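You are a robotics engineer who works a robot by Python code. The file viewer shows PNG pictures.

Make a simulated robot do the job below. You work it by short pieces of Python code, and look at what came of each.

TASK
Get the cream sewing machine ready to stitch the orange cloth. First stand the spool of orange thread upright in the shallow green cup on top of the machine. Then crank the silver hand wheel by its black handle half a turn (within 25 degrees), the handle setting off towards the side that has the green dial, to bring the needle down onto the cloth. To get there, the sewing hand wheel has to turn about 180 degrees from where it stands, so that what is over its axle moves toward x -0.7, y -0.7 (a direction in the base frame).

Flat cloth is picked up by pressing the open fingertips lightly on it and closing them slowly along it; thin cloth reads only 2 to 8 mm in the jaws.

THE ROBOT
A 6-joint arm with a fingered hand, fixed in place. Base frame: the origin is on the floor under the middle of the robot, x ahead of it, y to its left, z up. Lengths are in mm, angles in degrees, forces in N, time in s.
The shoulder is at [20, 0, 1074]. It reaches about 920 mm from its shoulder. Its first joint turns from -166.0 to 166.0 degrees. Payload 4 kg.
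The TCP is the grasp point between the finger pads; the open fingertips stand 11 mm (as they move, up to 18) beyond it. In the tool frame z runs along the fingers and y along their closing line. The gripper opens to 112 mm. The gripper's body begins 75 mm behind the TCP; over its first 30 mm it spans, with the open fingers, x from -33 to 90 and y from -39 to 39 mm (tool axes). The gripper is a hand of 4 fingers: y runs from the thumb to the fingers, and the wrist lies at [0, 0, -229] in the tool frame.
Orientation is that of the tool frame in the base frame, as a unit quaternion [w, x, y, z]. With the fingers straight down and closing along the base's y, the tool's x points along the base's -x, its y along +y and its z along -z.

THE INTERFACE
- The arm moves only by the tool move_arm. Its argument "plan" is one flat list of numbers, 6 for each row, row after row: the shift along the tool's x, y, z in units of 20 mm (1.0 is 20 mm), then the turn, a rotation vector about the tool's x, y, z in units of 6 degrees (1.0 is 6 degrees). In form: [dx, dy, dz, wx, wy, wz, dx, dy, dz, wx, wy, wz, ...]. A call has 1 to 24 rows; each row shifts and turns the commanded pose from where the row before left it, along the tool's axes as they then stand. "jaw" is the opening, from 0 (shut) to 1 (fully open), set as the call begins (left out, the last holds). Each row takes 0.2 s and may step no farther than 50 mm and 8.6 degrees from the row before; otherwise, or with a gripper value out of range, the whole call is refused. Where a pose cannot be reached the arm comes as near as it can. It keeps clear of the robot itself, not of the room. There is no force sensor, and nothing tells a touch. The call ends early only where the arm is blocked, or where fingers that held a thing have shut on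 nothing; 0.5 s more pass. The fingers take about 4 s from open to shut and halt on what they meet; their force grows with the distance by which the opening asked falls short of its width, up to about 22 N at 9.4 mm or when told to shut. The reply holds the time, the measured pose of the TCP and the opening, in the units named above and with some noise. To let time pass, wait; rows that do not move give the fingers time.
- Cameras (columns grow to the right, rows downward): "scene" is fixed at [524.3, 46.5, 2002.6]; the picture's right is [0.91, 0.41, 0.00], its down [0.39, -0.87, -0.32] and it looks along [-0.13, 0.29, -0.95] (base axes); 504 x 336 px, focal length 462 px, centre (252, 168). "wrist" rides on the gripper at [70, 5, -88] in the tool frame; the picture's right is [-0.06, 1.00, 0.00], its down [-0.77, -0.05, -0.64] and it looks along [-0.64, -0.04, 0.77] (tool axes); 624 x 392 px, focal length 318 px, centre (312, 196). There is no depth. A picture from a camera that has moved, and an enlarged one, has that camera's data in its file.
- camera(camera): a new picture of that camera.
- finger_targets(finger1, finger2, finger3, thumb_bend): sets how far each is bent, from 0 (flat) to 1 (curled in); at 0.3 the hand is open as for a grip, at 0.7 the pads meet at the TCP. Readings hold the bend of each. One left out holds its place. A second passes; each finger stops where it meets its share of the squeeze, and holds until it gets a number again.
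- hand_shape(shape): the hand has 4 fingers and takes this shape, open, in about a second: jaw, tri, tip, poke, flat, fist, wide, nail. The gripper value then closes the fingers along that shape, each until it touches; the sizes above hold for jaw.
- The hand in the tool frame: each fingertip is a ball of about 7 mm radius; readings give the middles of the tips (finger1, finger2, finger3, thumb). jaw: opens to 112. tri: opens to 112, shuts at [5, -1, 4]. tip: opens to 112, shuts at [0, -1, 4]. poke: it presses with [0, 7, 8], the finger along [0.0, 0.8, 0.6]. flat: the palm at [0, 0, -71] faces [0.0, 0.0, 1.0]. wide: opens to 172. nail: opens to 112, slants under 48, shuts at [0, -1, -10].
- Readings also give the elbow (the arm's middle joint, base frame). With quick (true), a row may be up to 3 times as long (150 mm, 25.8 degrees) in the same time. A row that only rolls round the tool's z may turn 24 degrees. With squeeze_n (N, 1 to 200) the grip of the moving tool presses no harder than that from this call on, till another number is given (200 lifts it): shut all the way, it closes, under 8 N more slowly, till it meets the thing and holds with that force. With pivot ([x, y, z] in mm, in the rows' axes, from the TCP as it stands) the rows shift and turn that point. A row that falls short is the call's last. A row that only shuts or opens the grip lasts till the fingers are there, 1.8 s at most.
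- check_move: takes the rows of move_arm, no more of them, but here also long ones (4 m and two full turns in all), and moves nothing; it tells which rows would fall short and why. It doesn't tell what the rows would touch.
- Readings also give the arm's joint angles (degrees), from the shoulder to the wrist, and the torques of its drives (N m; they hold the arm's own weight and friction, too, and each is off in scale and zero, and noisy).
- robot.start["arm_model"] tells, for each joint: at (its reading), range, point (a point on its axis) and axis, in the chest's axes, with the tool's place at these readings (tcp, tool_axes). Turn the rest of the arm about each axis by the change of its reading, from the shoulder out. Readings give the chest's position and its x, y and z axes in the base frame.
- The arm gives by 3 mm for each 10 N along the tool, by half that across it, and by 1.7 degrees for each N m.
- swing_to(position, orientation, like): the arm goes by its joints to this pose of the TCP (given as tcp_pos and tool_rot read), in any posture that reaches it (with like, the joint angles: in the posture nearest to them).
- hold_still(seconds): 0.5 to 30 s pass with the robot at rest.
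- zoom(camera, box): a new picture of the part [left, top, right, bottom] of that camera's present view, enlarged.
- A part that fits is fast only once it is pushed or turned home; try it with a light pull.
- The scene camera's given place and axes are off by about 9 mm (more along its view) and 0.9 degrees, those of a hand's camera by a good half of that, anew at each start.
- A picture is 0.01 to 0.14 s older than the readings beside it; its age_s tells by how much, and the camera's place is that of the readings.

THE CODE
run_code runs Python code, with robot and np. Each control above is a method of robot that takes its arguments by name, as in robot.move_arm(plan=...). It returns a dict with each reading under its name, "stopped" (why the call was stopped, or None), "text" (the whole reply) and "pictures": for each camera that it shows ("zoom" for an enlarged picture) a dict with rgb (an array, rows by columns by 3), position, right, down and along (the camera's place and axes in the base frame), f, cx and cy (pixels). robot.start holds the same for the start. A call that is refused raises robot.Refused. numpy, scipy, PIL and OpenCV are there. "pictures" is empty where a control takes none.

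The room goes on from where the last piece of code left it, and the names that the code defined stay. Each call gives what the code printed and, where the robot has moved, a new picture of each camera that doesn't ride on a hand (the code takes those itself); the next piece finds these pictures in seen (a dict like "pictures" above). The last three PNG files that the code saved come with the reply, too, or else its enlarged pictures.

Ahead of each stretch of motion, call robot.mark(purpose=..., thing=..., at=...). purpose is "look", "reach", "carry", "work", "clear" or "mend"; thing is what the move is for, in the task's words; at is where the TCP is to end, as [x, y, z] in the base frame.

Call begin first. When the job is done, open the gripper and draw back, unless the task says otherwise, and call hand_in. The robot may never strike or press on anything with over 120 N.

Request:
begin()

```text
The code runs in /workdir/runs/start0.
clock: 0.0
tcp_pos: [125.8, 302.2, 1354.7]
tool_rot: [0.001, 0.0, 1.0, 0.002]
grip_width: 112.1
shape: jaw
bend: [0.3, 0.3, 0.3, 0.3]
fingertips: [[19.0, 62.6, 5.6], [-0.3, 62.7, 4.6], [-19.0, 62.5, 5.1], [0.1, -64.3, 3.4]]
joint angles: [-70.8, 0.4, 0.0, 73.2, 0.0, 106.1, -19.2]
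joint torques: [0.27, -7.33, 0.43, -5.65, -0.06, -0.06, -0.04]
elbow: [34.9, 35.5, 1461.9]
chest position: [0.1, -0.4, 1074.3]
chest axes: [[1.0, 0.0004, 0.0], [-0.0004, 1.0, 0.0], [0.0, 0.0, 1.0]]
at 0 s; pictures: scene
```

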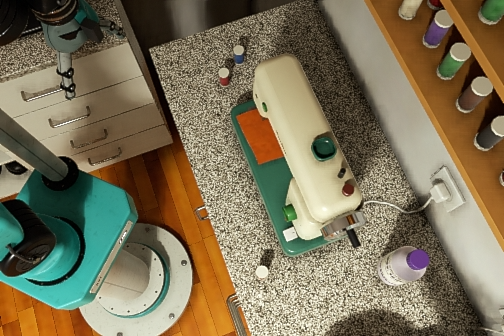

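```python
from PIL import Image
import json
print(robot.start.keys())
print(robot.start['arm_model'])
p=robot.start['pictures']
for k in p: print(k,{a:b for a,b in p[k].items() if a!='rgb'})
def sv(p,n): Image.fromarray(p['rgb']).save(n)
z=robot.zoom(camera='scene',box=[130,0,504,336])['pictures']['zoom']; sv(z,'a.png'); print(z['rgb'].shape,{a:b for a,b in z.items() if a!='rgb'})
z=robot.zoom(camera='scene',box=[200,30,290,100])['pictures']['zoom']; sv(z,'b.png')
z=robot.zoom(camera='scene',box=[230,240,300,300])['pictures']['zoom']; sv(z,'c.png')
```

```text
dict_keys(['stopped', 'text', 'clock', 'tcp_pos', 'tool_rot', 'grip_width', 'shape', 'bend', 'fingertips', 'joint angles', 'joint torques', 'elbow', 'chest position', 'chest axes', 'pictures', 'arm_model'])
{'at': [-70.82, 0.44, 0.0, 73.25, -0.03, 106.13, -19.17], 'range': [[-164.0, 164.0], [-84.0, 118.0], [0.0, 0.0], [2.0, 147.0], [-84.0, 84.0], [-115.0, 115.0], [-172.0, 172.0]], 'point': [[20.0, 0.0, -164.7], [20.0, 0.0, 0.0], [20.3, 0.8, 116.5], [33.2, 38.0, 388.2], [100.4, 231.1, 486.8], [124.8, 301.5, 508.6], [124.9, 301.7, 438.6]], 'axis': [[0.0, 0.0, -1.0], [-0.9445, 0.3285, 0.0], [0.0, 0.0, 0.0], [-0.9445, 0.3285, 0.0], [0.0923, 0.2653, -0.9597], [-0.9447, 0.3279, -0.0002], [0.0012, 0.003, -1.0]], 'slides': [False, False, False, False, False, False, False], 'tcp': [125.1, 302.2, 279.9], 'tool_axes': [[-1.0, -0.0005, -0.0012], [-0.0005, 1.0, 0.003], [0.0012, 0.003, -1.0]]}
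scene {'position': array([ 524.3,   46.5, 2002.6]), 'right': array([0.9135, 0.4068, 0.    ]), 'down': array([ 0.3854, -0.8655, -0.32  ]), 'along': array([-0.1302,  0.2924, -0.9474]), 'f': 461.6, 'cx': 252.0, 'cy': 168.0, 'age_s': 0.103}
wrist {'position': array([  55.8,  305.6, 1441.4]), 'right': array([0.0616, 0.9981, 0.0024]), 'down': array([ 0.7644, -0.0487,  0.6429]), 'along': array([ 0.6418, -0.0377, -0.7659]), 'f': 318.1, 'cx': 312.0, 'cy': 196.0, 'age_s': 0.017}
(336, 504, 3) {'position': array([ 524.3,   46.5, 2002.6]), 'right': array([0.9135, 0.4068, 0.    ]), 'down': array([ 0.3854, -0.8655, -0.32  ]), 'along': array([-0.1302,  0.2924, -0.9474]), 'f': 461.6, 'cx': 252.0, 'cy': 168.0, 'age_s': 0.103}
at 0 s; pictures: a.png, b.png, c.png
```

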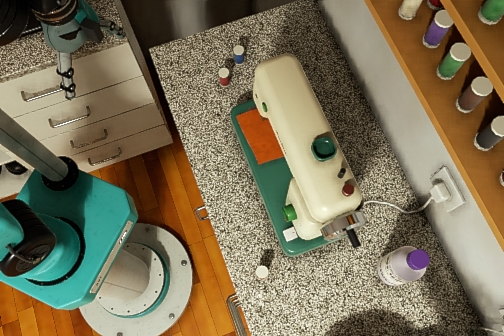

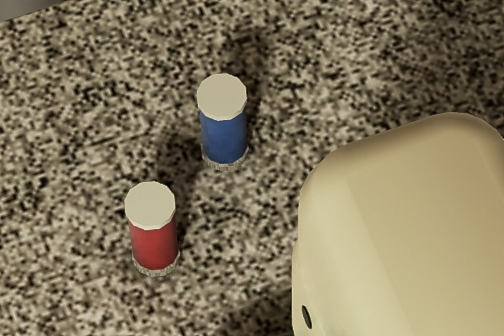

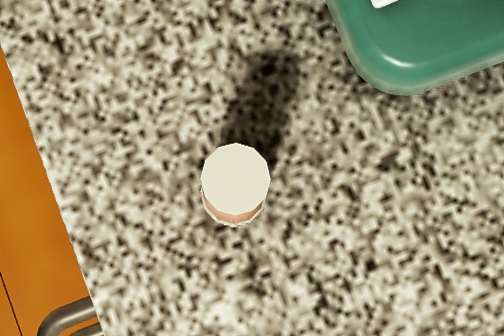

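```python
z=robot.zoom(camera='scene',box=[270,170,396,254])['pictures']['zoom']; sv(z,'a.png'); print(z['rgb'].shape,{a:b for a,b in z.items() if a!='rgb'})
z=robot.zoom(camera='scene',box=[285,125,375,205])['pictures']['zoom']; sv(z,'b.png');print(z['rgb'].shape,{a:b for a,b in z.items() if a!='rgb'})
w=robot.camera(camera='wrist')['pictures']['wrist']; sv(w,'c.png')
```

```text
(336, 504, 3) {'position': array([ 524.3,   46.5, 2002.6]), 'right': array([0.9135, 0.4068, 0.    ]), 'down': array([ 0.3854, -0.8655, -0.32  ]), 'along': array([-0.1302,  0.2924, -0.9474]), 'f': 1846.3, 'cx': -72.0, 'cy': -8.0, 'age_s': 0.103}
(336, 504, 3) {'position': array([ 524.3,   46.5, 2002.6]), 'right': array([0.9135, 0.4068, 0.    ]), 'down': array([ 0.3854, -0.8655, -0.32  ]), 'along': array([-0.1302,  0.2924, -0.9474]), 'f': 1938.6, 'cx': -75.6, 'cy': 180.6, 'age_s': 0.103}
at 0 s; pictures: a.png, b.png, c.png
```

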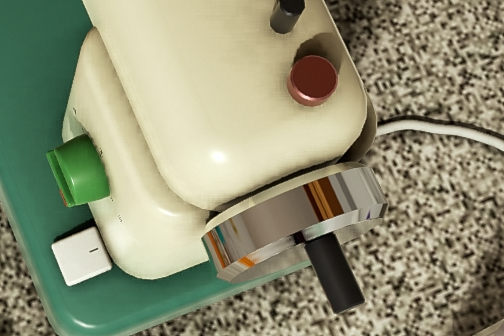

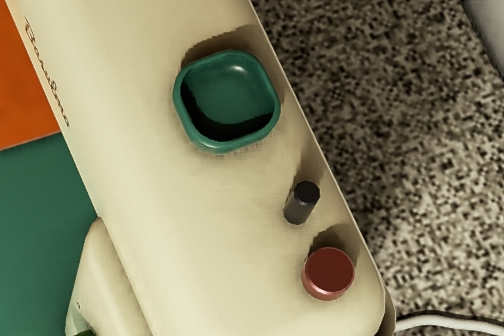

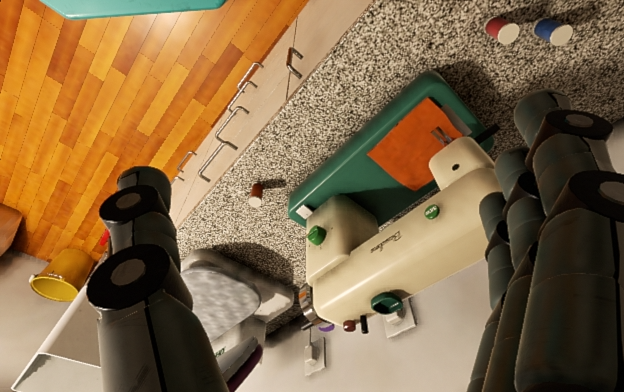

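```python
def Z(cam,box,n):
    z=robot.zoom(camera=cam,box=box)['pictures']['zoom']; sv(z,n); print(n,z['rgb'].shape,z['f'],z['cx'],z['cy'],z['position']); return z
w1=Z('wrist',[216,168,296,218],'a.png')
w2=Z('wrist',[285,270,415,350],'b.png')
w3=Z('wrist',[470,0,590,75],'c.png')
```

```text
a.png (392, 624, 3) 2481.4 748.8 219.4 [  55.8  305.6 1441.4]
b.png (392, 624, 3) 1527.0 129.6 -351.2 [  55.8  305.6 1441.4]
c.png (392, 624, 3) 1654.3 -821.6 1019.2 [  55.8  305.6 1441.4]
at 0 s; pictures: a.png, b.png, c.png
```

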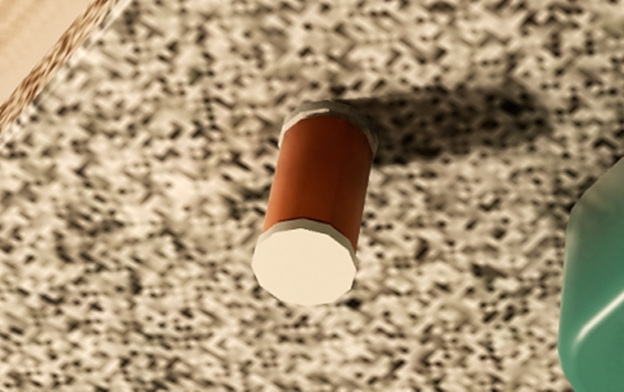

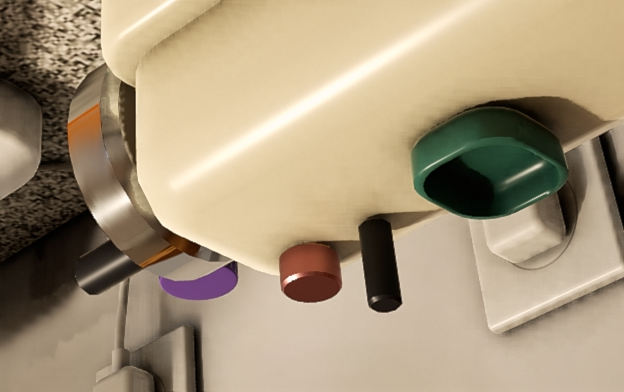

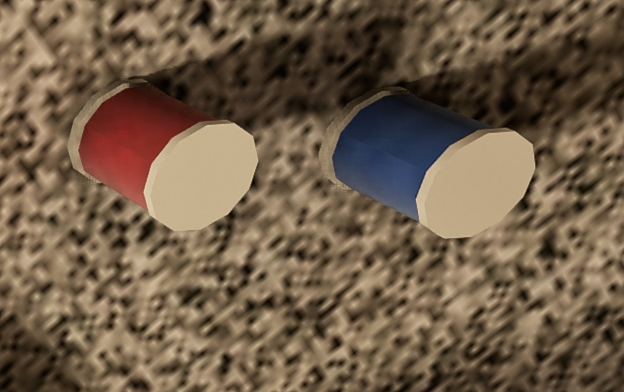

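```python
np.set_printoptions(precision=1,suppress=True,linewidth=150)
s1=robot.zoom(camera='scene',box=[230,240,300,300])['pictures']['zoom']
s2=robot.zoom(camera='scene',box=[285,125,375,205])['pictures']['zoom']
s3=robot.zoom(camera='scene',box=[200,30,290,100])['pictures']['zoom']
s4=robot.zoom(camera='scene',box=[270,170,396,254])['pictures']['zoom']
def ray(p,u,v):
    d=p['along']+p['right']*(u-p['cx'])/p['f']+p['down']*(v-p['cy'])/p['f']
    return np.array(p['position'],float),d/np.linalg.norm(d)
def tri(*rs):
    A=np.zeros((3,3));b=np.zeros(3)
    for o,d in rs:
        M=np.eye(3)-np.outer(d,d);A+=M;b+=M@o
    x=np.linalg.solve(A,b)
    return x,[round(float(np.linalg.norm(np.cross(x-o,d))),1) for o,d in rs]
def proj(p,x):
    r=np.array(x)-p['position'];z=r@p['along']
    return np.array([p['cx']+p['f']*(r@p['right'])/z,p['cy']+p['f']*(r@p['down'])/z])
def atz(p,u,v,z):
    o,d=ray(p,u,v);return o+d*(z-o[2])/d[2]
corr={'orange':((s1,236,178),(w1,304,267)),'red':((s3,150,204),(w3,203,178)),'blue':((s3,222,96),(w3,478,185)),
'cup':((s2,227,99),(w2,491,177)),'pin':((s2,307,192),(w2,385,303)),'knob':((s2,329,271),(w2,311,288)),'htip':((s4,350,309),(w2,86,281))}
for k,(a,b) in corr.items(): print(k,*tri(ray(*a),ray(*b)))
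S=robot.start['pictures']['scene']; W=w
print('dial',tri(ray(s4,57,180),ray(W,316,233)))
print('switch',tri(ray(s4,80,254),ray(W,305,212)))
print('cloth',tri(ray(S,237,116),ray(W,429,97)),tri(ray(S,259,164),ray(W,367,153)))
```

```text
orange [498.8 157.9 924.7] [1.6, 1.6]
red [196.2 597.5 915.2] [0.1, 0.1]
blue [203.5 678.4 914.1] [0.6, 0.6]
cup [ 520.9  397.4 1167.2] [0.0, 0.0]
pin [ 569.4  362.8 1184.6] [0.4, 0.4]
knob [ 592.4  339.2 1166.5] [0.1, 0.1]
htip [ 650.1  252.2 1130.9] [0.2, 0.2]
dial (array([ 498.1,  283.3, 1021.8]), [3.9, 3.9])
switch (array([523.7, 263.7, 936.3]), [0.9, 0.9])
cloth (array([284. , 490.7, 925.5]), [0.9, 0.9]) (array([387.7, 392.9, 927.3]), [2.0, 2.0])
at 0 s; pictures: 012_zoom.png, 013_zoom.png, 014_zoom.png
```

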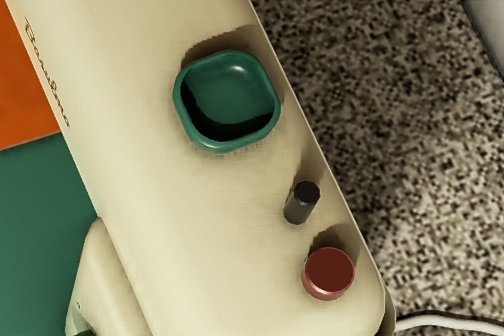

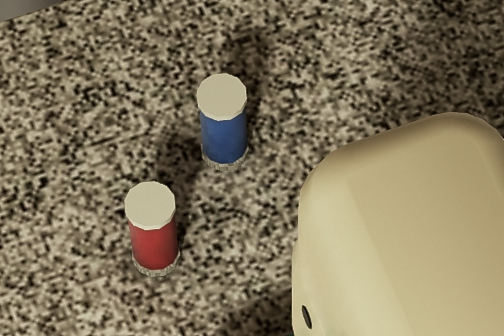

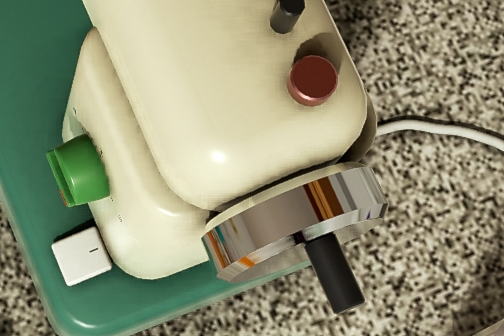

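```python
w4=Z('wrist',[130,225,390,392],'a.png')
w5=Z('wrist',[350,70,520,200],'b.png')
s5=Z('scene',[294,196,504,336],'c.png')
```

```text
a.png (392, 624, 3) 746.7 434.1 -68.1 [  55.8  305.6 1441.4]
b.png (392, 624, 3) 959.3 -58.9 379.9 [  55.8  305.6 1441.4]
c.png (336, 504, 3) 1107.8 -100.8 -67.2 [ 524.3   46.5 2002.6]
at 0 s; pictures: a.png, b.png, c.png
```

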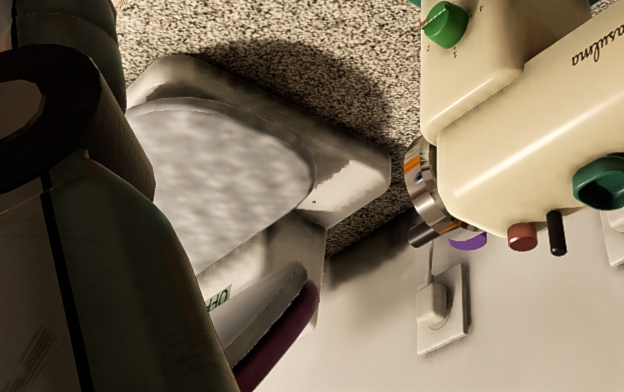

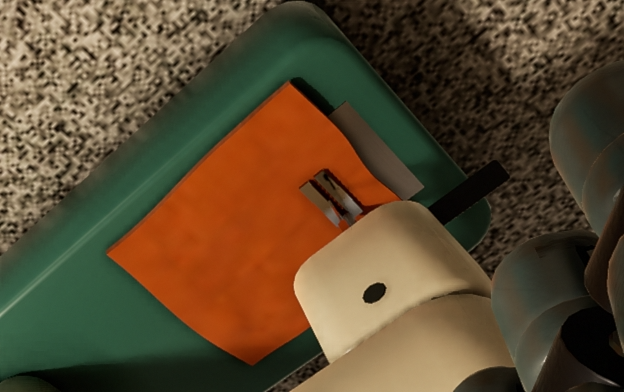

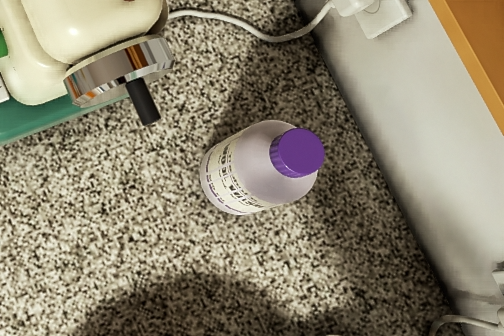

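```python
print('bottlecap',tri(ray(s5,301,151),ray(w2,199,279)))
# orange spool base: intersect the ray with the vertical through top
def onvert(p,u,v,xy):
    o,d=ray(p,u,v); t=((np.array(xy)-o[:2])@d[:2])/(d[:2]@d[:2]); return o+t*d
print('orange base',onvert(w1,328,139,[498.8,157.9]))
print('red base',onvert(w3,122,130,[196.2,597.5]))
for uv in [(390,160),(170,55),(330,228)]: print('iron',atz(w4,*uv,868))
for uv in [(150,50),(250,336),(318,0),(480,330)]: print('table',atz(S,*uv,865))
a=Z('scene',[20,0,170,100],'a.png')
b=Z('wrist',[60,150,260,330],'b.png')
c=Z('wrist',[400,80,624,300],'c.png')
```

```text
bottlecap (array([ 781.8,  296.6, 1063.1]), [0.4, 0.4])
orange base [498.1 155.8 867.4]
red base [195.3 598.  859.6]
iron [933.2 193.3 868. ]
iron [703.2 -40.4 868. ]
iron [1105.9   85.6  868. ]
table [-41.6 603.4 865. ]
table [530.8  20.4 865. ]
table [332.8 957.7 865. ]
table [1014.1  250.   865. ]
a.png (336, 504, 3) 1550.9 779.5 564.5 [ 524.3   46.5 2002.6]
b.png (392, 624, 3) 692.8 643.0 100.2 [  55.8  305.6 1441.4]
c.png (392, 624, 3) 566.8 68.1 206.7 [  55.8  305.6 1441.4]
at 0 s; pictures: a.png, b.png, c.png
```

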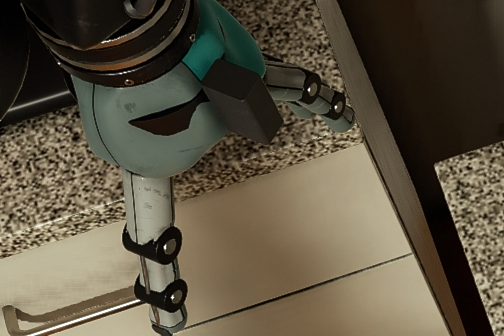

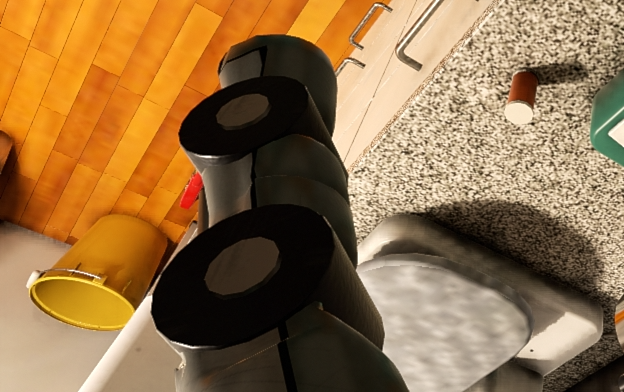

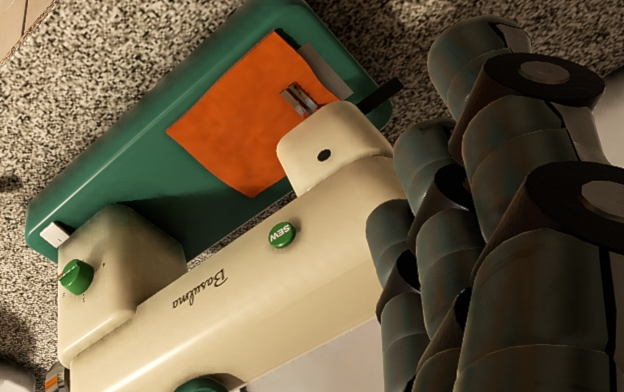

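```python
from scipy.spatial.transform import Rotation as Rot, Slerp
from scipy.optimize import least_squares
import cv2
def q2R(q): return Rot.from_quat([q[1],q[2],q[3],q[0]]).as_matrix()
AM=robot.start['arm_model']; CH=np.array([0,0,1074.3])
def fk(q,pts=False):
    T=np.eye(4);P=[]
    for i in range(7):
        ax=np.array(AM['axis'][i]);p=np.array(AM['point'][i])
        P.append(T[:3,:3]@p+T[:3,3]+CH)
        if np.linalg.norm(ax)<.1: continue
        R=Rot.from_rotvec(ax/np.linalg.norm(ax)*np.radians(q[i]-AM['at'][i])).as_matrix()
        M=np.eye(4);M[:3,:3]=R;M[:3,3]=p-R@p;T=T@M
    r=T[:3,:3]@np.array(AM['tcp'])+T[:3,3]+CH,T[:3,:3]@np.array(AM['tool_axes']).T
    return (r+(P,)) if pts else r
IDX=[0,1,3,4,5,6]
def ik(p,R,q0):
    lo=[AM['range'][i][0] for i in IDX];hi=[AM['range'][i][1] for i in IDX]
    def full(x): q=np.zeros(7);q[IDX]=x;return q
    def f(x):
        pp,RR=fk(full(x));return np.r_[pp-p,200*Rot.from_matrix(RR@R.T).as_rotvec()]
    s=least_squares(f,np.clip(np.array(q0)[IDX],np.array(lo)+.01,np.array(hi)-.01),bounds=(lo,hi))
    return full(s.x),round(float(np.linalg.norm(s.fun)),1)
def Rtilt(az,t):
    az,t=np.radians([az,t]);h=np.array([np.cos(az),np.sin(az),0]);u=np.array([0,0,1.])
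    z=h*np.sin(t)-u*np.cos(t);x=h*np.cos(t)+u*np.sin(t)
    return np.c_[x,np.cross(z,x),z]
def Rcr(a,axaz=-45):
    a,az=np.radians([a,axaz]);x=np.array([np.cos(az),np.sin(az),0]);h=np.array([-np.sin(az),np.cos(az),0])
    z=h*np.sin(a)-np.array([0,0,1.])*np.cos(a)
    return np.c_[x,np.cross(z,x),z]
q0=robot.start['joint angles']
for t in (25,35,40,45):
    print(t,ik(np.array([499,158,910.]),Rtilt(20,t),[-20,30,0,80,0,40,90]),ik(np.array([521,397,1240.]),Rtilt(32,t),[-40,30,0,50,0,60,90]))
C=np.array([632,252,1096.]);fr=np.array([-.707,-.707,0])
q=[-20,40,0,40,0,80,150]
for th,a in zip(np.linspace(-15,165,7),np.linspace(20,95,7)):
    p=C+35*(fr*np.sin(np.radians(th))+np.array([0,0,1])*np.cos(np.radians(th)))
    q,e=ik(p,Rcr(a),q);print(th,a,p,q,e)
```

```text
25 (array([-17.7,  34. ,   0. , 121.3,  -1. ,  -0.3,  87.9]), 0.0) (array([-41.3,  34.4,   0. ,  48.6,  12.7,  71.9,  86.4]), 0.0)
35 (array([-17.3,  34.2,   0. , 128.7,  -1.6, -17.9,  87.3]), 0.0) (array([-41.4,  26.5,   0. ,  66.4,   8.8,  52.2,  90.8]), 0.0)
40 (array([-17.1,  35.1,   0. , 132. ,  -2.1, -27. ,  86.8]), 0.0) (array([-41.6,  23.7,   0. ,  73.3,   8.5,  43.1,  91.6]), 0.0)
45 (array([-16.8,  36.5,   0. , 134.9,  -2.8, -36.4,  86.1]), 0.0) (array([-41.9,  21.4,   0. ,  79.6,   8.5,  34.2,  92.3]), 0.0)
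-15.0 20.0 [ 638.4  258.4 1129.8] [-17.6  43.7   0.   50.9 -19.9  65.5 172. ] 4.7
15.0 32.5 [ 625.6  245.6 1129.8] [-14.   34.    0.   73.4 -21.8  41.9 168.1] 0.0
45.0 45.0 [ 614.5  234.5 1120.7] [-10.2  28.9   0.   91.  -25.2  18.9 162.5] 0.0
75.0 57.5 [ 608.1  228.1 1105.1] [ -6.4  28.9   0.  103.6 -31.8  -2.8 155. ] 0.0
105.0 70.0 [ 608.1  228.1 1086.9] [ -3.1  34.2   0.  111.1 -42.7 -22.3 143.6] 0.0
135.0 82.5 [ 614.5  234.5 1071.3] [ -0.9  44.    0.  112.6 -59.7 -37.  126.9] 0.0
165.0 95.0 [ 625.6  245.6 1062.2] [ -1.   56.2   0.  107.4 -80.3 -45.4 108.3] 0.0
at 0 s; pictures: none, as the robot has not moved
```

```python
cmdp=np.array(robot.start['tcp_pos'],float);cmdR=q2R(robot.start['tool_rot'])
def ease(n,r=.25):
    t=(np.arange(n)+.5)/n;v=np.minimum(1,np.minimum(t,1-t)/r);return np.cumsum(v)/v.sum()
def line(p1,R1,n,via=None,r=.25,p0=None,R0=None):
    p0=cmdp if p0 is None else p0;R0=cmdR if R0 is None else R0
    rv=Rot.from_matrix(R0.T@R1).as_rotvec();out=[]
    cp=[np.array(p0,float)]+[np.array(v,float) for v in (via or [])]+[np.array(p1,float)]
    def bez(s):
        c=cp
        while len(c)>1:c=[a*(1-s)+b*s for a,b in zip(c,c[1:])]
        return c[0]
    ss=np.linspace(0,1,200);P=np.array([bez(s) for s in ss]);L=np.r_[0,np.cumsum(np.linalg.norm(np.diff(P,axis=0),axis=1)+1e-9)]
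    for s in ease(n,r): out.append((bez(np.interp(s*L[-1],L,ss)),R0@Rot.from_rotvec(rv*s).as_matrix()))
    return out
def rows(ps):
    p,R=cmdp,cmdR;o=[]
    for p1,R1 in ps:
        o+=list(R.T@(p1-p)/20)+list(np.degrees(Rot.from_matrix(R.T@R1).as_rotvec())/6);p,R=p1,R1
    return [float(x) for x in o]
last=robot.start
def show(r):
    for k in ('stopped','clock','tcp_pos','tool_rot','grip_width','bend','fingertips','joint angles','joint torques'): print(k,r.get(k))
def go(ps,**kw):
    global cmdp,cmdR,last
    r=robot.move_arm(plan=rows(ps),**kw);last=r
    cmdp,cmdR=ps[-1]
    show(r);print('err',np.array(r['tcp_pos'])-cmdp,np.round(np.degrees(Rot.from_matrix(q2R(r['tool_rot'])@cmdR.T).as_rotvec()),2).tolist())
    return r
def chk(ps,every=3):
    q=last['joint angles'];a=np.array(rows(ps)).reshape(-1,6)
    print('max step',20*np.linalg.norm(a[:,:3],axis=1).max(),6*np.linalg.norm(a[:,3:],axis=1).max())
    for i,(p,R) in enumerate(ps):
        q,e=ik(p,R,q)
        if i%every==0 or i==len(ps)-1: print(i,p,q,e,'wrist',p-229*R[:,2])
    print(robot.check_move(plan=rows(ps))['text'])
Rg=Rtilt(20,35);pg=np.array([498.5,157,908.])
pre=pg-75*Rg[:,2]
ps=line(pre,Rg,24,via=[pre-170*Rg[:,2]],r=.15)
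chk(ps)
```

```text
max step 26.5658491706033 7.868729702535102
0 [ 128.1  300.4 1352.4] [-70.2  -0.    0.   74.1   0.5 105.3 -19.2] 0.0 wrist [ 127.8  298.2 1581.4]
3 [ 161.9  273.9 1317.6] [-68.3  -4.9   0.   86.2  30.   94.1 -34.9] 0.0 wrist [ 161.9  251.9 1545.5]
6 [ 210.9  237.7 1266.1] [-63.3   2.9   0.   82.9  84.   93.  -71.5] 35.1 wrist [ 202.   189.  1489.7]
9 [ 260.1  204.5 1213. ] [-49.7   8.6   0.   81.9  84.   95.2 -63. ] 82.4 wrist [ 232.9  135.3 1429.6]
12 [ 309.7  175.5 1157.8] [-37.4  17.7   0.   77.3  84.   97.5 -53.3] 124.6 wrist [ 257.7   95.4 1365.9]
15 [ 359.3  152.5 1099.9] [-28.9  29.5   0.   69.   84.   98.1 -39.1] 158.7 wrist [ 280.2   72.8 1299.5]
18 [ 408.4  138.9 1038.7] [-25.3  43.1   0.   56.9  84.   95.6 -17.7] 181.3 wrist [ 304.4   71.  1231.1]
21 [450.  139.9 981.5] [-26.3  56.2   0.   43.5  84.   89.8   8. ] 187.8 wrist [ 329.2   90.4 1169.7]
23 [458.1 142.3 969.4] [-27.   59.1   0.   40.4  84.   88.2  14.1] 187.2 wrist [ 334.6   97.4 1157. ]
would fall short: row 6, 7, 8, 9, 10, 11, 12, 13, 14, 15, 16, 17, 18, 19, 20, 21, 22, 23, 24 (row 6: joint 4 at its end (1 is at the shoulder); short by 28.0 mm and 8.0 degrees; another posture of the arm reaches the last pose)
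fingertips at the last pose, as now bent (base frame): [[495.0, 90.0, 976.0], [481.0, 85.0, 965.0], [466.0, 79.0, 954.0], [436.0, 203.0, 966.0]]
at 0 s; pictures: scene
```

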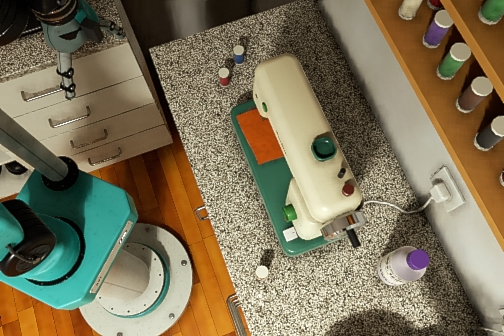

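```python
pre=pg-85*Rg[:,2]
q1,e=ik(pre,Rg,[-17,30,0,128,0,-10,87]);print(pre,q1,e)
for s in np.linspace(0,1,11):
    q=np.array(q0)*(1-s)+q1*s;p,R,P=fk(q,True);print(round(s,1),p,'wrist',P[5],'elbow',P[3],np.round(R[:,2],2).tolist())
```

```text
[452.7 140.3 977.6] [-16.7  20.1   0.  136.2  -1.9 -11.3  86.9] 0.0
0.0 [ 125.2  302.2 1354.7] wrist [ 124.8  301.  1583.4] elbow [  33.1   37.7 1462.5] [0.0, 0.01, -1.0]
0.1 [ 170.4  328.9 1312.2] wrist [ 164.1  315.2 1540.4] elbow [  42.2   48.5 1460.9] [0.03, 0.06, -1.0]
0.2 [ 218.   344.1 1268.4] wrist [ 203.8  319.1 1495.3] elbow [  53.3   57.7 1458.9] [0.06, 0.11, -0.99]
0.3 [ 265.7  348.  1224.3] wrist [ 241.7  313.  1449. ] elbow [  66.3   65.  1456.3] [0.1, 0.15, -0.98]
0.4 [ 311.3  340.9 1180.6] wrist [ 275.8  297.6 1402.4] elbow [  80.8   70.3 1453.4] [0.15, 0.19, -0.97]
0.5 [ 352.7  323.8 1138.4] wrist [ 304.4  274.1 1356.4] elbow [  96.5   73.2 1449.9] [0.21, 0.22, -0.95]
0.6 [ 388.2  298.  1098.5] wrist [ 326.   244.  1311.9] elbow [ 113.2   73.7 1446.1] [0.27, 0.24, -0.93]
0.7 [ 416.7  264.9 1061.8] wrist [ 339.6  209.1 1269.7] elbow [ 130.4   71.5 1441.7] [0.34, 0.24, -0.91]
0.8 [ 437.1  226.4 1028.9] wrist [ 344.7  171.5 1230.7] elbow [ 147.8   66.6 1437. ] [0.4, 0.24, -0.88]
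0.9 [ 449.2  184.3 1000.7] wrist [ 341.1  133.  1195.6] elbow [ 165.    58.9 1431.8] [0.47, 0.22, -0.85]
1.0 [452.7 140.3 977.6] wrist [ 329.4   95.5 1165. ] elbow [ 181.6   48.5 1426.2] [0.54, 0.2, -0.82]
at 0 s; pictures: none, as the robot has not moved
```

```python
azg=np.degrees(np.arctan2(157,498.5-20));Rg=Rtilt(azg,35);pre=pg-85*Rg[:,2]
ps0=line(pre,Rg,24,via=[pre-170*Rg[:,2]],r=.15);ps=[]
az0=np.degrees(np.arctan2(cmdp[1],cmdp[0]-20))
for (p,_),s in zip(ps0,ease(24,.15)):
    az=np.degrees(np.arctan2(p[1],p[0]-20));xaz=180+(azg-180)*s
    ps.append((p,Rtilt(az,35*s)@Rot.from_euler('z',-(xaz-az),degrees=True).as_matrix()))
chk(ps,2)
```

```text
max step 26.090470118685907 8.092392937282051
0 [ 128.   300.4 1352.5] [-70.2   0.2   0.   73.9   0.  105.7 -18.7] 0.0 wrist [ 127.7  299.5 1581.5]
2 [ 145.7  286.2 1334.4] [-66.3  -3.    0.   81.1  -0.   99.8 -13.8] 0.0 wrist [ 142.2  278.3 1563.2]
4 [ 177.1  261.7 1301.9] [-59.   -7.5   0.   92.1  -0.1  89.8  -5.4] 0.0 wrist [ 165.8  242.8 1529.8]
6 [ 209.2  237.9 1268.3] [-51.5 -10.4   0.  101.6   0.   79.9   2.8] 0.0 wrist [ 187.   210.1 1494.5]
8 [ 241.4  215.5 1233.8] [-44.2 -11.9   0.  109.9   0.   69.7  11.4] 0.0 wrist [ 206.2  181.3 1457.5]
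10 [ 273.7  194.8 1198.5] [-37.5 -11.8   0.  117.1   0.   58.9  20.5] 0.0 wrist [ 224.3  156.8 1418.9]
12 [ 306.2  176.  1162.2] [-31.6 -10.    0.  123.3   0.   47.5  30.4] 0.0 wrist [ 242.   136.6 1378.5]
14 [ 338.7  159.9 1124.7] [-26.7  -6.5   0.  128.6   0.   35.3  41.3] 0.0 wrist [ 259.9  120.4 1336.1]
16 [ 371.1  147.3 1085.9] [-22.8  -1.1   0.  132.6   0.   22.4  53.3] 0.0 wrist [ 278.3  108.4 1291.6]
18 [ 403.2  139.3 1045.5] [-20.    6.    0.  135.3   0.    9.2  66.3] 0.0 wrist [ 297.2  100.8 1244.9]
20 [ 433.8  138.1 1004.3] [-18.5  14.4   0.  136.4   0.   -3.6  80.4] 0.0 wrist [ 315.9   98.7 1196.6]
22 [450.2 141.2 980.6] [-18.2  19.5   0.  136.3   0.  -10.5  88.9] 0.0 wrist [ 326.1  100.5 1168.7]
23 [452.2 141.8 977.6] [-18.2  20.1   0.  136.2   0.  -11.3  90. ] 0.0 wrist [ 327.4  100.9 1165.2]
every row is in reach
fingertips at the last pose, as now bent (base frame): [[488.0, 88.0, 984.0], [473.0, 84.0, 973.0], [458.0, 79.0, 962.0], [433.0, 203.0, 974.0]]
at 0 s; pictures: scene
```

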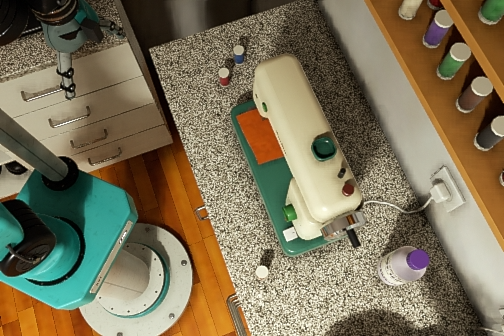

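```python
def mosaic(cam,k):
    Wd,H=(624,392) if cam=='wrist' else (504,336)
    im=np.zeros((H*k,Wd*k,3),np.uint8);P=[]
    for i in range(k):
        for j in range(k):
            z=robot.zoom(camera=cam,box=[j*Wd/k,i*H/k,(j+1)*Wd/k,(i+1)*H/k])['pictures']['zoom']
            im[i*H:(i+1)*H,j*Wd:(j+1)*Wd]=z['rgb'];P.append(z)
    o=dict(P[0]);o['rgb']=im
    for key in ('position','right','down','along'): o[key]=np.mean([z[key] for z in P],axis=0)
    return o
MW0=mosaic('wrist',4);MS0=mosaic('scene',4)
print(MW0['f'],MW0['cx'],MW0['cy'],MS0['f'],MS0['cx'],MS0['cy'])
sW0=robot.zoom(camera='scene',box=[305,198,389,254])['pictures']['zoom']
sC0=robot.zoom(camera='scene',box=[282,120,366,176])['pictures']['zoom']
robot.mark(purpose='reach',thing='spool of orange thread',at=pg.tolist())
r=robot.hand_shape(shape='tip');show(r)
go(ps,jaw=0.55)
MW1=mosaic('wrist',4)
W1=robot.camera(camera='wrist')['pictures']['wrist'];sv(W1,'a.png')
```

```text
1272.5 1248.0 784.0 1846.3 1008.0 672.0
stopped None
clock 0.9
tcp_pos [125.9, 302.2, 1354.7]
tool_rot [0.001, 0.001, 1.0, 0.002]
grip_width 112.1
bend [0.04, 0.3, 0.04, 0.27]
fingertips [[18.6, 83.7, -8.5], [-0.3, 62.7, 4.6], [-18.9, 83.9, -8.0], [0.1, -64.3, 3.4]]
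joint angles [-70.8, 0.4, 0.0, 73.2, 0.0, 106.1, -19.2]
joint torques [0.49, -7.27, 0.43, -5.71, -0.07, -0.09, -0.01]
stopped None
clock 6.2
tcp_pos [451.6, 140.9, 975.9]
tool_rot [-0.046, 0.942, 0.153, 0.295]
grip_width 63.4
bend [0.08, 0.48, 0.08, 0.47]
fingertips [[19.0, 80.4, -4.7], [0.1, 37.1, 4.7], [-19.4, 79.2, -5.3], [-0.7, -39.3, 3.1]]
joint angles [-18.1, 20.2, 0.0, 136.5, -0.1, -11.6, 89.6]
joint torques [0.31, -11.49, 0.29, -3.47, -0.06, -0.59, -0.1]
err [-0.6 -0.9 -1.7] [-0.28, 0.18, 0.22]
at 6 s; pictures: scene, a.png
```

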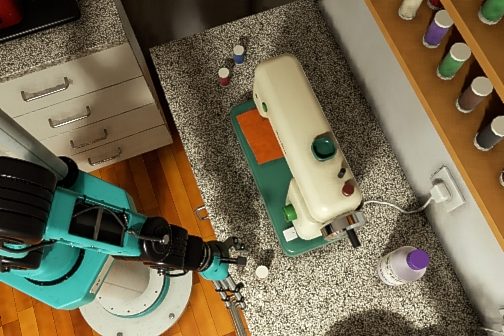

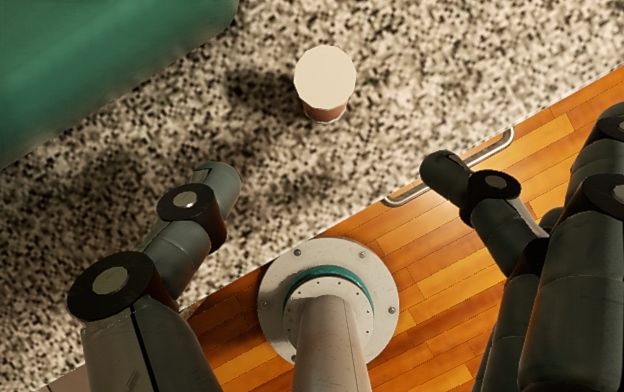

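```python
r1=last
def crop(M,box,n,marks=(),scale=1,circles=()):
    im=M['rgb'][box[1]:box[3],box[0]:box[2]].copy()
    im=cv2.resize(im,None,fx=scale,fy=scale,interpolation=cv2.INTER_CUBIC)
    for X in marks:
        u=(proj(M,X)-box[:2])*scale;cv2.circle(im,(int(u[0]),int(u[1])),1,(255,0,255),-1)
    for X,rad in circles:
        d=X-M['position'];d/=np.linalg.norm(d);a=np.cross(d,[0.3,.5,.1]);a/=np.linalg.norm(a);b=np.cross(d,a)
        for t in np.linspace(0,6.28,50):
            u=(proj(M,X+rad*(a*np.cos(t)+b*np.sin(t)))-box[:2])*scale;cv2.circle(im,(int(u[0]),int(u[1])),1,(0,255,255),-1)
    Image.fromarray(im).save(n)
def tips(r): return [np.array(r['tcp_pos'])+q2R(r['tool_rot'])@np.array(t) for t in r['fingertips']]
def ring(c,rad,nrm=(0,0,1),n=40):
    d=np.array(nrm,float);a=np.cross(d,[0.3,.5,.1]);a/=np.linalg.norm(a);b=np.cross(d,a)
    return [np.array(c)+rad*(a*np.cos(t)+b*np.sin(t)) for t in np.linspace(0,6.283,n,endpoint=False)]
T=tips(r1)
crop(MW1,[600,100,2100,1000],'a.png',marks=ring([498.8,157.9,924.7],14.3),circles=[(T[1],7),(T[3],7)],scale=.8)
im=MW1['rgb'].astype(int)
def blob(M,seed,tol=18):
    im=cv2.GaussianBlur(M['rgb'],(0,0),1.0).astype(int);c=im[seed[1]-3:seed[1]+4,seed[0]-3:seed[0]+4].mean((0,1))
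    m=(np.abs(im-c).max(2)<tol).astype(np.uint8);m=cv2.morphologyEx(m,cv2.MORPH_OPEN,cv2.getStructuringElement(cv2.MORPH_ELLIPSE,(21,21)))
    n,l=cv2.connectedComponents(m);ys,xs=np.nonzero(l==l[seed[1],seed[0]])
    return xs.mean()+.5,ys.mean()+.5,np.sqrt(len(xs)/np.pi)
z1=robot.zoom(camera='wrist',box=[247,30,403,128])['pictures']['zoom'];sv(z1,'b.png')
b1=blob(z1,(312,185));b0=blob(w1,(304,267));bs=blob(s1,(236,178));print(b1,b0,bs)
print(tri(ray(z1,*b1[:2]),ray(w1,*b0[:2])),tri(ray(s1,*bs[:2]),ray(w1,*b0[:2])))
print(z1['position'],z1['along'].tolist())
for zt in (915,920,925,930):
    X=atz(z1,*b1[:2],zt);print(X,b1[2]/z1['f']*((X-z1['position'])@z1['along']),bs[2]/s1['f']*((X-s1['position'])@s1['along']))
```

```text
(np.float64(313.47727181140436), np.float64(188.5256095103768), np.float64(125.68897983236849)) (np.float64(303.2533010195554), np.float64(267.6499247868962), np.float64(43.63998223003327)) (np.float64(235.4488512035011), np.float64(179.35010940919037), np.float64(34.11364747264559))
(array([504.4, 152.8, 916.5]), [1.4, 1.4]) (array([498.9, 157.5, 924.7]), [1.4, 1.4])
[ 458.   139.9 1088.6] [-0.0962, 0.0097, -0.9953]
[504.  151.8 915. ] 16.640385238067978 14.039922413877015
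[502.7 151.4 920. ] 16.161111469690443 13.978364691658543
[501.4 151.1 925. ] 15.68183770131291 13.91680696944007
[500.1 150.7 930. ] 15.202563932935375 13.8552492472216
at 6 s; pictures: a.png, b.png
```

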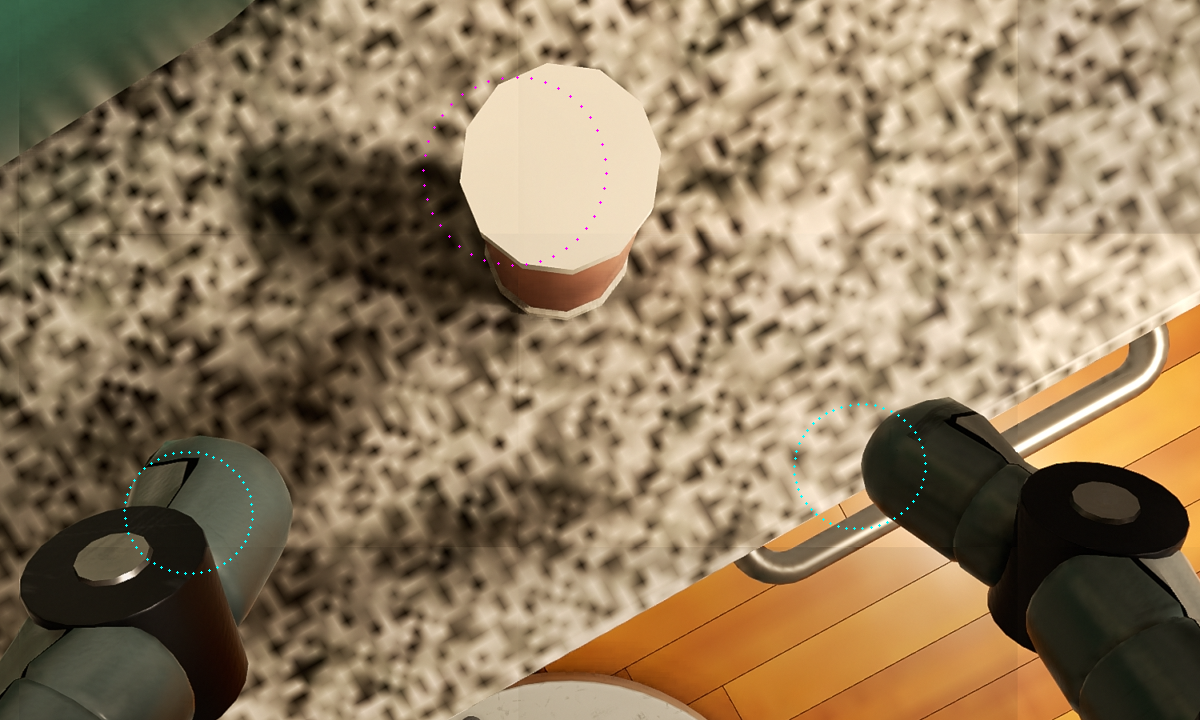

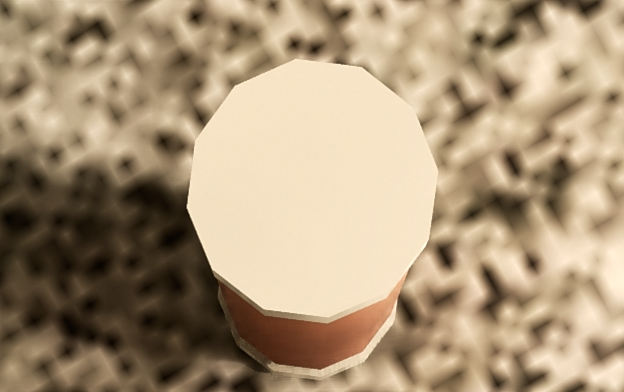

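```python
def projN(p,X):
    r=X-p['position'];z=r@p['along']
    return np.stack([p['cx']+p['f']*(r@p['right'])/z,p['cy']+p['f']*(r@p['down'])/z],-1)
def rect(M,z,x0,x1,y0,y1,res=1.0,blur=0):
    xs=np.arange(x0,x1,res);ys=np.arange(y0,y1,res);X,Y=np.meshgrid(xs,ys)
    uv=projN(M,np.stack([X,Y,np.full_like(X,z)],-1)).astype(np.float32)-.5
    g=cv2.cvtColor(M['rgb'],cv2.COLOR_RGB2GRAY).astype(np.float32)
    if blur: g=cv2.GaussianBlur(g,(0,0),blur)
    return cv2.remap(g,uv[...,0],uv[...,1],cv2.INTER_LINEAR)
def match(Ma,Mb,z,box,ba=0,bb=0,h=20,sr=30,step=25,thr=.45):
    A=rect(Ma,z,*box,blur=ba);B=rect(Mb,z,*box,blur=bb);out=[]
    def hp(I):
        I=np.log(I+20);J=cv2.GaussianBlur(I,(0,0),1.0)-cv2.GaussianBlur(I,(0,0),4);return J/np.sqrt(cv2.GaussianBlur(J*J,(0,0),8)+1e-3)
    Ah,Bh=hp(A),hp(B)
    for i in range(h+sr,A.shape[0]-h-sr,step):
        for j in range(h+sr,A.shape[1]-h-sr,step):
            if A[i-h:i+h+1,j-h:j+h+1].min()<=0: continue
            t=Ah[i-h:i+h+1,j-h:j+h+1]
            if min(t[:h,:h].std(),t[h:,:h].std(),t[:h,h:].std(),t[h:,h:].std())<.6: continue
            c=cv2.matchTemplate(Bh[i-h-sr:i+h+sr+1,j-h-sr:j+h+sr+1],t,cv2.TM_CCOEFF_NORMED)
            _,m,_,(u,v)=cv2.minMaxLoc(c)
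            if m<thr or not(0<u<2*sr and 0<v<2*sr): continue
            du=.5*(c[v,u-1]-c[v,u+1])/(c[v,u-1]-2*m+c[v,u+1]);dv=.5*(c[v-1,u]-c[v+1,u])/(c[v-1,u]-2*m+c[v+1,u])
            Xa=np.array([box[0]+j,box[2]+i,z],float);Xb=Xa+[u+du-sr,v+dv-sr,0]
            out.append((proj(Ma,Xa),proj(Mb,Xb),Xa,Xb-Xa,m))
    return out
m10=match(MW1,MS0,865,(300,700,-100,450),ba=2)
m11=match(MW1,MW0,865,(300,700,-100,450),ba=2)
m00=match(MW0,MS0,865,(-50,800,-50,900),step=45)
for m in (m10,m11,m00):
    print(len(m))
    for o in m[::max(1,len(m)//14)]: print(o[2],o[3],round(o[4],2))
T0=tips(robot.start)
crop(MW0,[300,300,2400,1100],'a.png',circles=[(t,7) for t in T0],scale=.6)
crop(MW1,[950,900,1700,1568],'b.png',marks=ring([0,0,10],240,n=80)+[np.zeros(3)])
crop(MS0,[250,850,850,1344],'c.png',marks=ring([0,0,10],240,n=80)+[np.zeros(3)])
```

```text
54
[500. -25. 865.] [ 25.6 -21.    0. ] 1.0
[550.  25. 865.] [-5.6 16.8  0. ] 0.54
[500.  75. 865.] [-1.8 13.8  0. ] 0.6
[450. 100. 865.] [ 2.1 11.7  0. ] 0.66
[525. 100. 865.] [-3.2 11.7  0. ] 0.73
[450. 125. 865.] [ 2.9 10.4  0. ] 0.73
[525. 125. 865.] [-3.1 10.   0. ] 0.67
[425. 150. 865.] [4.8 8.4 0. ] 0.69
[375. 175. 865.] [8.9 6.3 0. ] 0.59
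[450. 175. 865.] [2.9 6.5 0. ] 0.71
[475. 200. 865.] [1.2 4.3 0. ] 0.75
[450. 225. 865.] [3.4 2.2 0. ] 0.67
[525. 225. 865.] [-2.4  1.7  0. ] 0.52
[450. 250. 865.] [3.6 0.4 0. ] 0.68
[375. 275. 865.] [ 9.3 -1.2  0. ] 0.71
[450. 275. 865.] [ 3.7 -1.5  0. ] 0.66
[375. 300. 865.] [ 9.6 -2.9  0. ] 0.67
[350. 325. 865.] [12.  -4.8  0. ] 0.74
56
[500. -25. 865.] [-19.5 -20.6   0. ] 0.57
[575.  25. 865.] [-6.5 13.   0. ] 0.7
[500.  75. 865.] [-1.1  9.4  0. ] 0.64
[475. 100. 865.] [0.9 7.4 0. ] 0.77
[425. 125. 865.] [4.  5.9 0. ] 0.66
[525. 125. 865.] [-2.9  6.2  0. ] 0.52
[475. 150. 865.] [1.  4.3 0. ] 0.72
[450. 175. 865.] [2.7 2.7 0. ] 0.74
[475. 200. 865.] [0.8 0.8 0. ] 0.78
[475. 225. 865.] [ 0.8 -1.1  0. ] 0.77
[425. 250. 865.] [ 4.4 -2.9  0. ] 0.65
[375. 275. 865.] [ 8.  -4.5  0. ] 0.73
[475. 275. 865.] [ 1.1 -4.7  0. ] 0.75
[425. 300. 865.] [ 4.6 -6.4  0. ] 0.67
72
[585.   0. 865.] [-17.3 -28.1   0. ] 0.55
[495.  90. 865.] [-0.4  4.2  0. ] 0.92
[270. 135. 865.] [  6.7 -21.3   0. ] 0.64
[585. 135. 865.] [-0.1  3.3  0. ] 0.98
[450. 180. 865.] [0.3 3.8 0. ] 0.97
[675. 180. 865.] [0.6 2.4 0. ] 0.94
[495. 225. 865.] [0.5 3.2 0. ] 0.92
[270. 270. 865.] [2.  3.7 0. ] 0.56
[225. 315. 865.] [3.  3.4 0. ] 0.65
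[225. 360. 865.] [3.1 3.1 0. ] 0.98
[225. 405. 865.] [3.3 2.6 0. ] 0.95
[270. 450. 865.] [3.1 2.  0. ] 0.93
[180. 585. 865.] [4.8 0.9 0. ] 0.7
[450. 675. 865.] [3.7 1.  0. ] 0.61
[270. 810. 865.] [ 5.5 -0.3  0. ] 0.93
at 6 s; pictures: a.png, b.png, c.png
```

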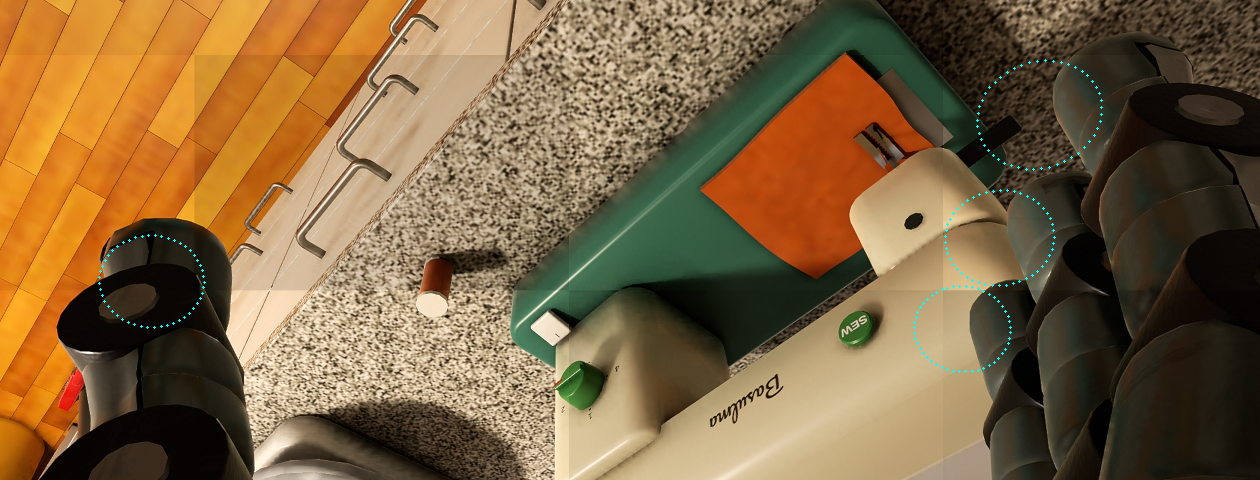

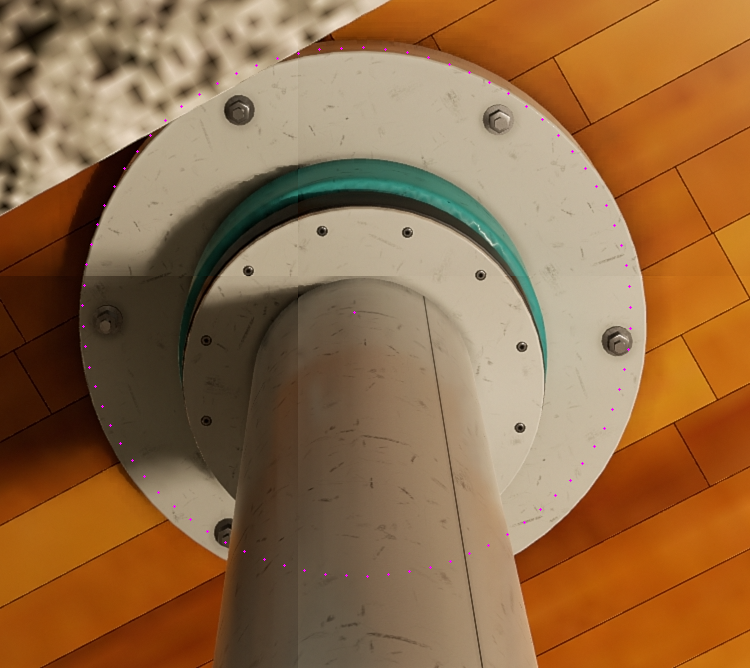

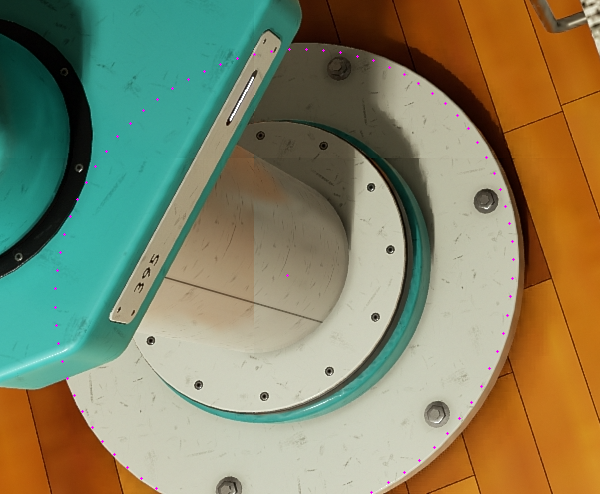

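```python
def axes(M):
    A=np.c_[M['right'],M['down'],M['along']];U,_,V=np.linalg.svd(A);return U@V
def nrm(M,u,v): return np.array([(u-M['cx'])/M['f'],(v-M['cy'])/M['f']])
VIEWS={'S':MS0,'W0':MW0,'W1':MW1}
PAIRS=[]
def addpairs(m,a,b):
    pa=np.array([o[0] for o in m]);pb=np.array([o[1] for o in m])
    H,inl=cv2.findHomography(pa,pb,cv2.RANSAC,2.5);print(a,b,inl.sum(),len(m))
    for o,k in zip(m,inl[:,0]):
        if k: PAIRS.append((a,nrm(VIEWS[a],*o[0]),b,nrm(VIEWS[b],*o[1])))
addpairs(match(MW1,MS0,880,(300,700,-100,450),ba=2),'W1','S');addpairs(match(MW1,MW0,880,(300,700,-100,450),ba=2),'W1','W0');addpairs(m00,'W0','S')
OBS={k:[('S',nrm(*a)),('W0',nrm(*b))] for k,(a,b) in corr.items()}
OBS['orange']=[('S',nrm(s1,*bs[:2])),('W0',nrm(w1,*b0[:2])),('W1',nrm(z1,*b1[:2]))]
BOLT=[('W1',nrm(MW1,950+u,900+v),a) for u,v,a in [(238,109,45),(498,119,-15),(617,340,-75),(106,320,105)]]+[('S',nrm(MS0,250+u,850+v),a) for u,v,a in [(339,68,105),(486,201,45),(437,413,-15),(229,489,-75)]]
FT=[('W1',nrm(MW1,882.5,729),T[3],-q2R(r1['tool_rot'])[:,1]),('W1',nrm(MW1,1756,677.5),T[1],q2R(r1['tool_rot'])[:,1])]
def BA(useFT=True):
    global CAM,PT,ZT,XW
    names=list(VIEWS);keys=list(OBS);AX={n:axes(VIEWS[n]) for n in names}
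    def cams(x):
        o={}
        for i,n in enumerate(names):
            d=x[0:6] if n=='S' else x[6:12]+x[17+6*i:23+6*i]
            o[n]=(VIEWS[n]['position']+AX[n]@d[:3],AX[n]@Rot.from_rotvec(np.radians(d[3:])).as_matrix())
        return o
    def pj(c,X): r=(X-c[0])@c[1];return r[...,:2]/r[...,2:]
    def ry(c,u): d=c[1]@np.r_[u,1];return c[0],d/np.linalg.norm(d)
    G={}
    for a,ua,b,ub in PAIRS: G.setdefault((a,b),[]).append(np.r_[ua,1,ub])
    G={k:np.array(v) for k,v in G.items()}
    def f(x,parts=False):
        C=cams(x);R1=[];R2=[];R3=[];R4=[]
        pr=np.r_[x[:3]/7,x[3:6]/.7,x[6:9]/4,x[9:12]/.45,x[16]/2,(x[17:].reshape(-1,6)/[.5,.5,.5,.1,.1,.1]).ravel()]
        for (a,b),g in G.items():
            d=g[:,:3]@C[a][1].T;X=C[a][0]+d*((x[12]-C[a][0][2])/d[:,2:]);R1.append(((pj(C[b],X)-g[:,3:])/.0005).ravel())
        for k in keys:
            X=tri(*[ry(C[n],u) for n,u in OBS[k]])[0]
            for n,u in OBS[k]: R2.append((pj(C[n],X)-u)*np.linalg.norm(X-C[n][0])/.6)
        for n,u,a in BOLT:
            t=np.radians(a+x[15]);R3.append((pj(C[n],np.array([x[13]*np.cos(t),x[13]*np.sin(t),x[14]]))-u)/.0015)
        for n,u,X,o in FT: R4.append((pj(C[n],X+o*x[16])-u)/.01*useFT)
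        L=[pr]+[np.concatenate(r) for r in (R1,R2,R3,R4)]
        return L if parts else np.concatenate(L)
    x=np.zeros(17+6*len(names));x[12:15]=[875,220,25]
    s=least_squares(f,x,loss='soft_l1',f_scale=2);x=s.x
    sd=np.sqrt(np.diag(np.linalg.inv(s.jac.T@s.jac)))
    print('scene',np.round(x[:6],2).tolist(),'wrist',np.round(x[6:12],2).tolist(),'rest',x[12:17]);print('sd',np.round(sd[:17],2).tolist())
    print('rms',[round(float(np.sqrt(np.mean(r**2))),2) for r in f(x,True)])
    CAM=cams(x);ZT=x[12];XW=x[6:12];PT={}
    for k in keys:
        PT[k],e=tri(*[ry(CAM[n],u) for n,u in OBS[k]]);print(k,PT[k],e)
BA(False);BA()
```

```text
W1 S 47 47
W1 W0 49 50
W0 S 65 72
scene [-1.17, 1.83, 4.95, 0.12, -0.45, -0.19] wrist [-6.8, 2.4, -0.13, -0.4, 0.17, 0.12] rest [887.8 214.2  60.7  -1.1   0. ]
sd [2.14, 1.78, 3.31, 0.06, 0.1, 0.14, 0.79, 1.43, 3.22, 0.09, 0.09, 0.15, 3.46, 1.09, 7.73, 0.24, 2.0]
rms [0.43, 0.23, 0.17, 0.18, 0.0]
orange [491.5 154.9 943.3] [0.1, 0.0, 0.1]
red [194.8 578.4 943.2] [0.1, 0.1]
blue [201.6 656.2 942.5] [0.1, 0.1]
cup [ 512.6  388.9 1179.4] [0.1, 0.1]
pin [ 560.4  355.2 1196.4] [0.3, 0.3]
knob [ 582.9  332.1 1178.8] [0.1, 0.1]
htip [ 639.6  247.3 1144.3] [0.0, 0.0]
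scene [0.36, 3.42, 7.88, 0.11, -0.44, -0.16] wrist [-6.25, 0.65, 3.79, -0.4, 0.15, 0.15] rest [883.4 215.   52.4  -1.2   0.2]
sd [1.88, 1.5, 2.71, 0.05, 0.1, 0.12, 0.63, 0.92, 2.16, 0.09, 0.08, 0.13, 2.17, 0.98, 5.77, 0.22, 0.97]
rms [0.49, 0.23, 0.17, 0.2, 0.53]
orange [493.2 154.9 939. ] [0.1, 0.0, 0.1]
red [196.4 579.  938.9] [0.1, 0.1]
blue [203.4 656.8 938.1] [0.1, 0.1]
cup [ 514.4  389.2 1175.2] [0.1, 0.1]
pin [ 562.2  355.4 1192.3] [0.3, 0.3]
knob [ 584.8  332.3 1174.7] [0.1, 0.1]
htip [ 641.5  247.3 1140.1] [0.0, 0.0]
at 6 s; pictures: none, as the robot has not moved
```

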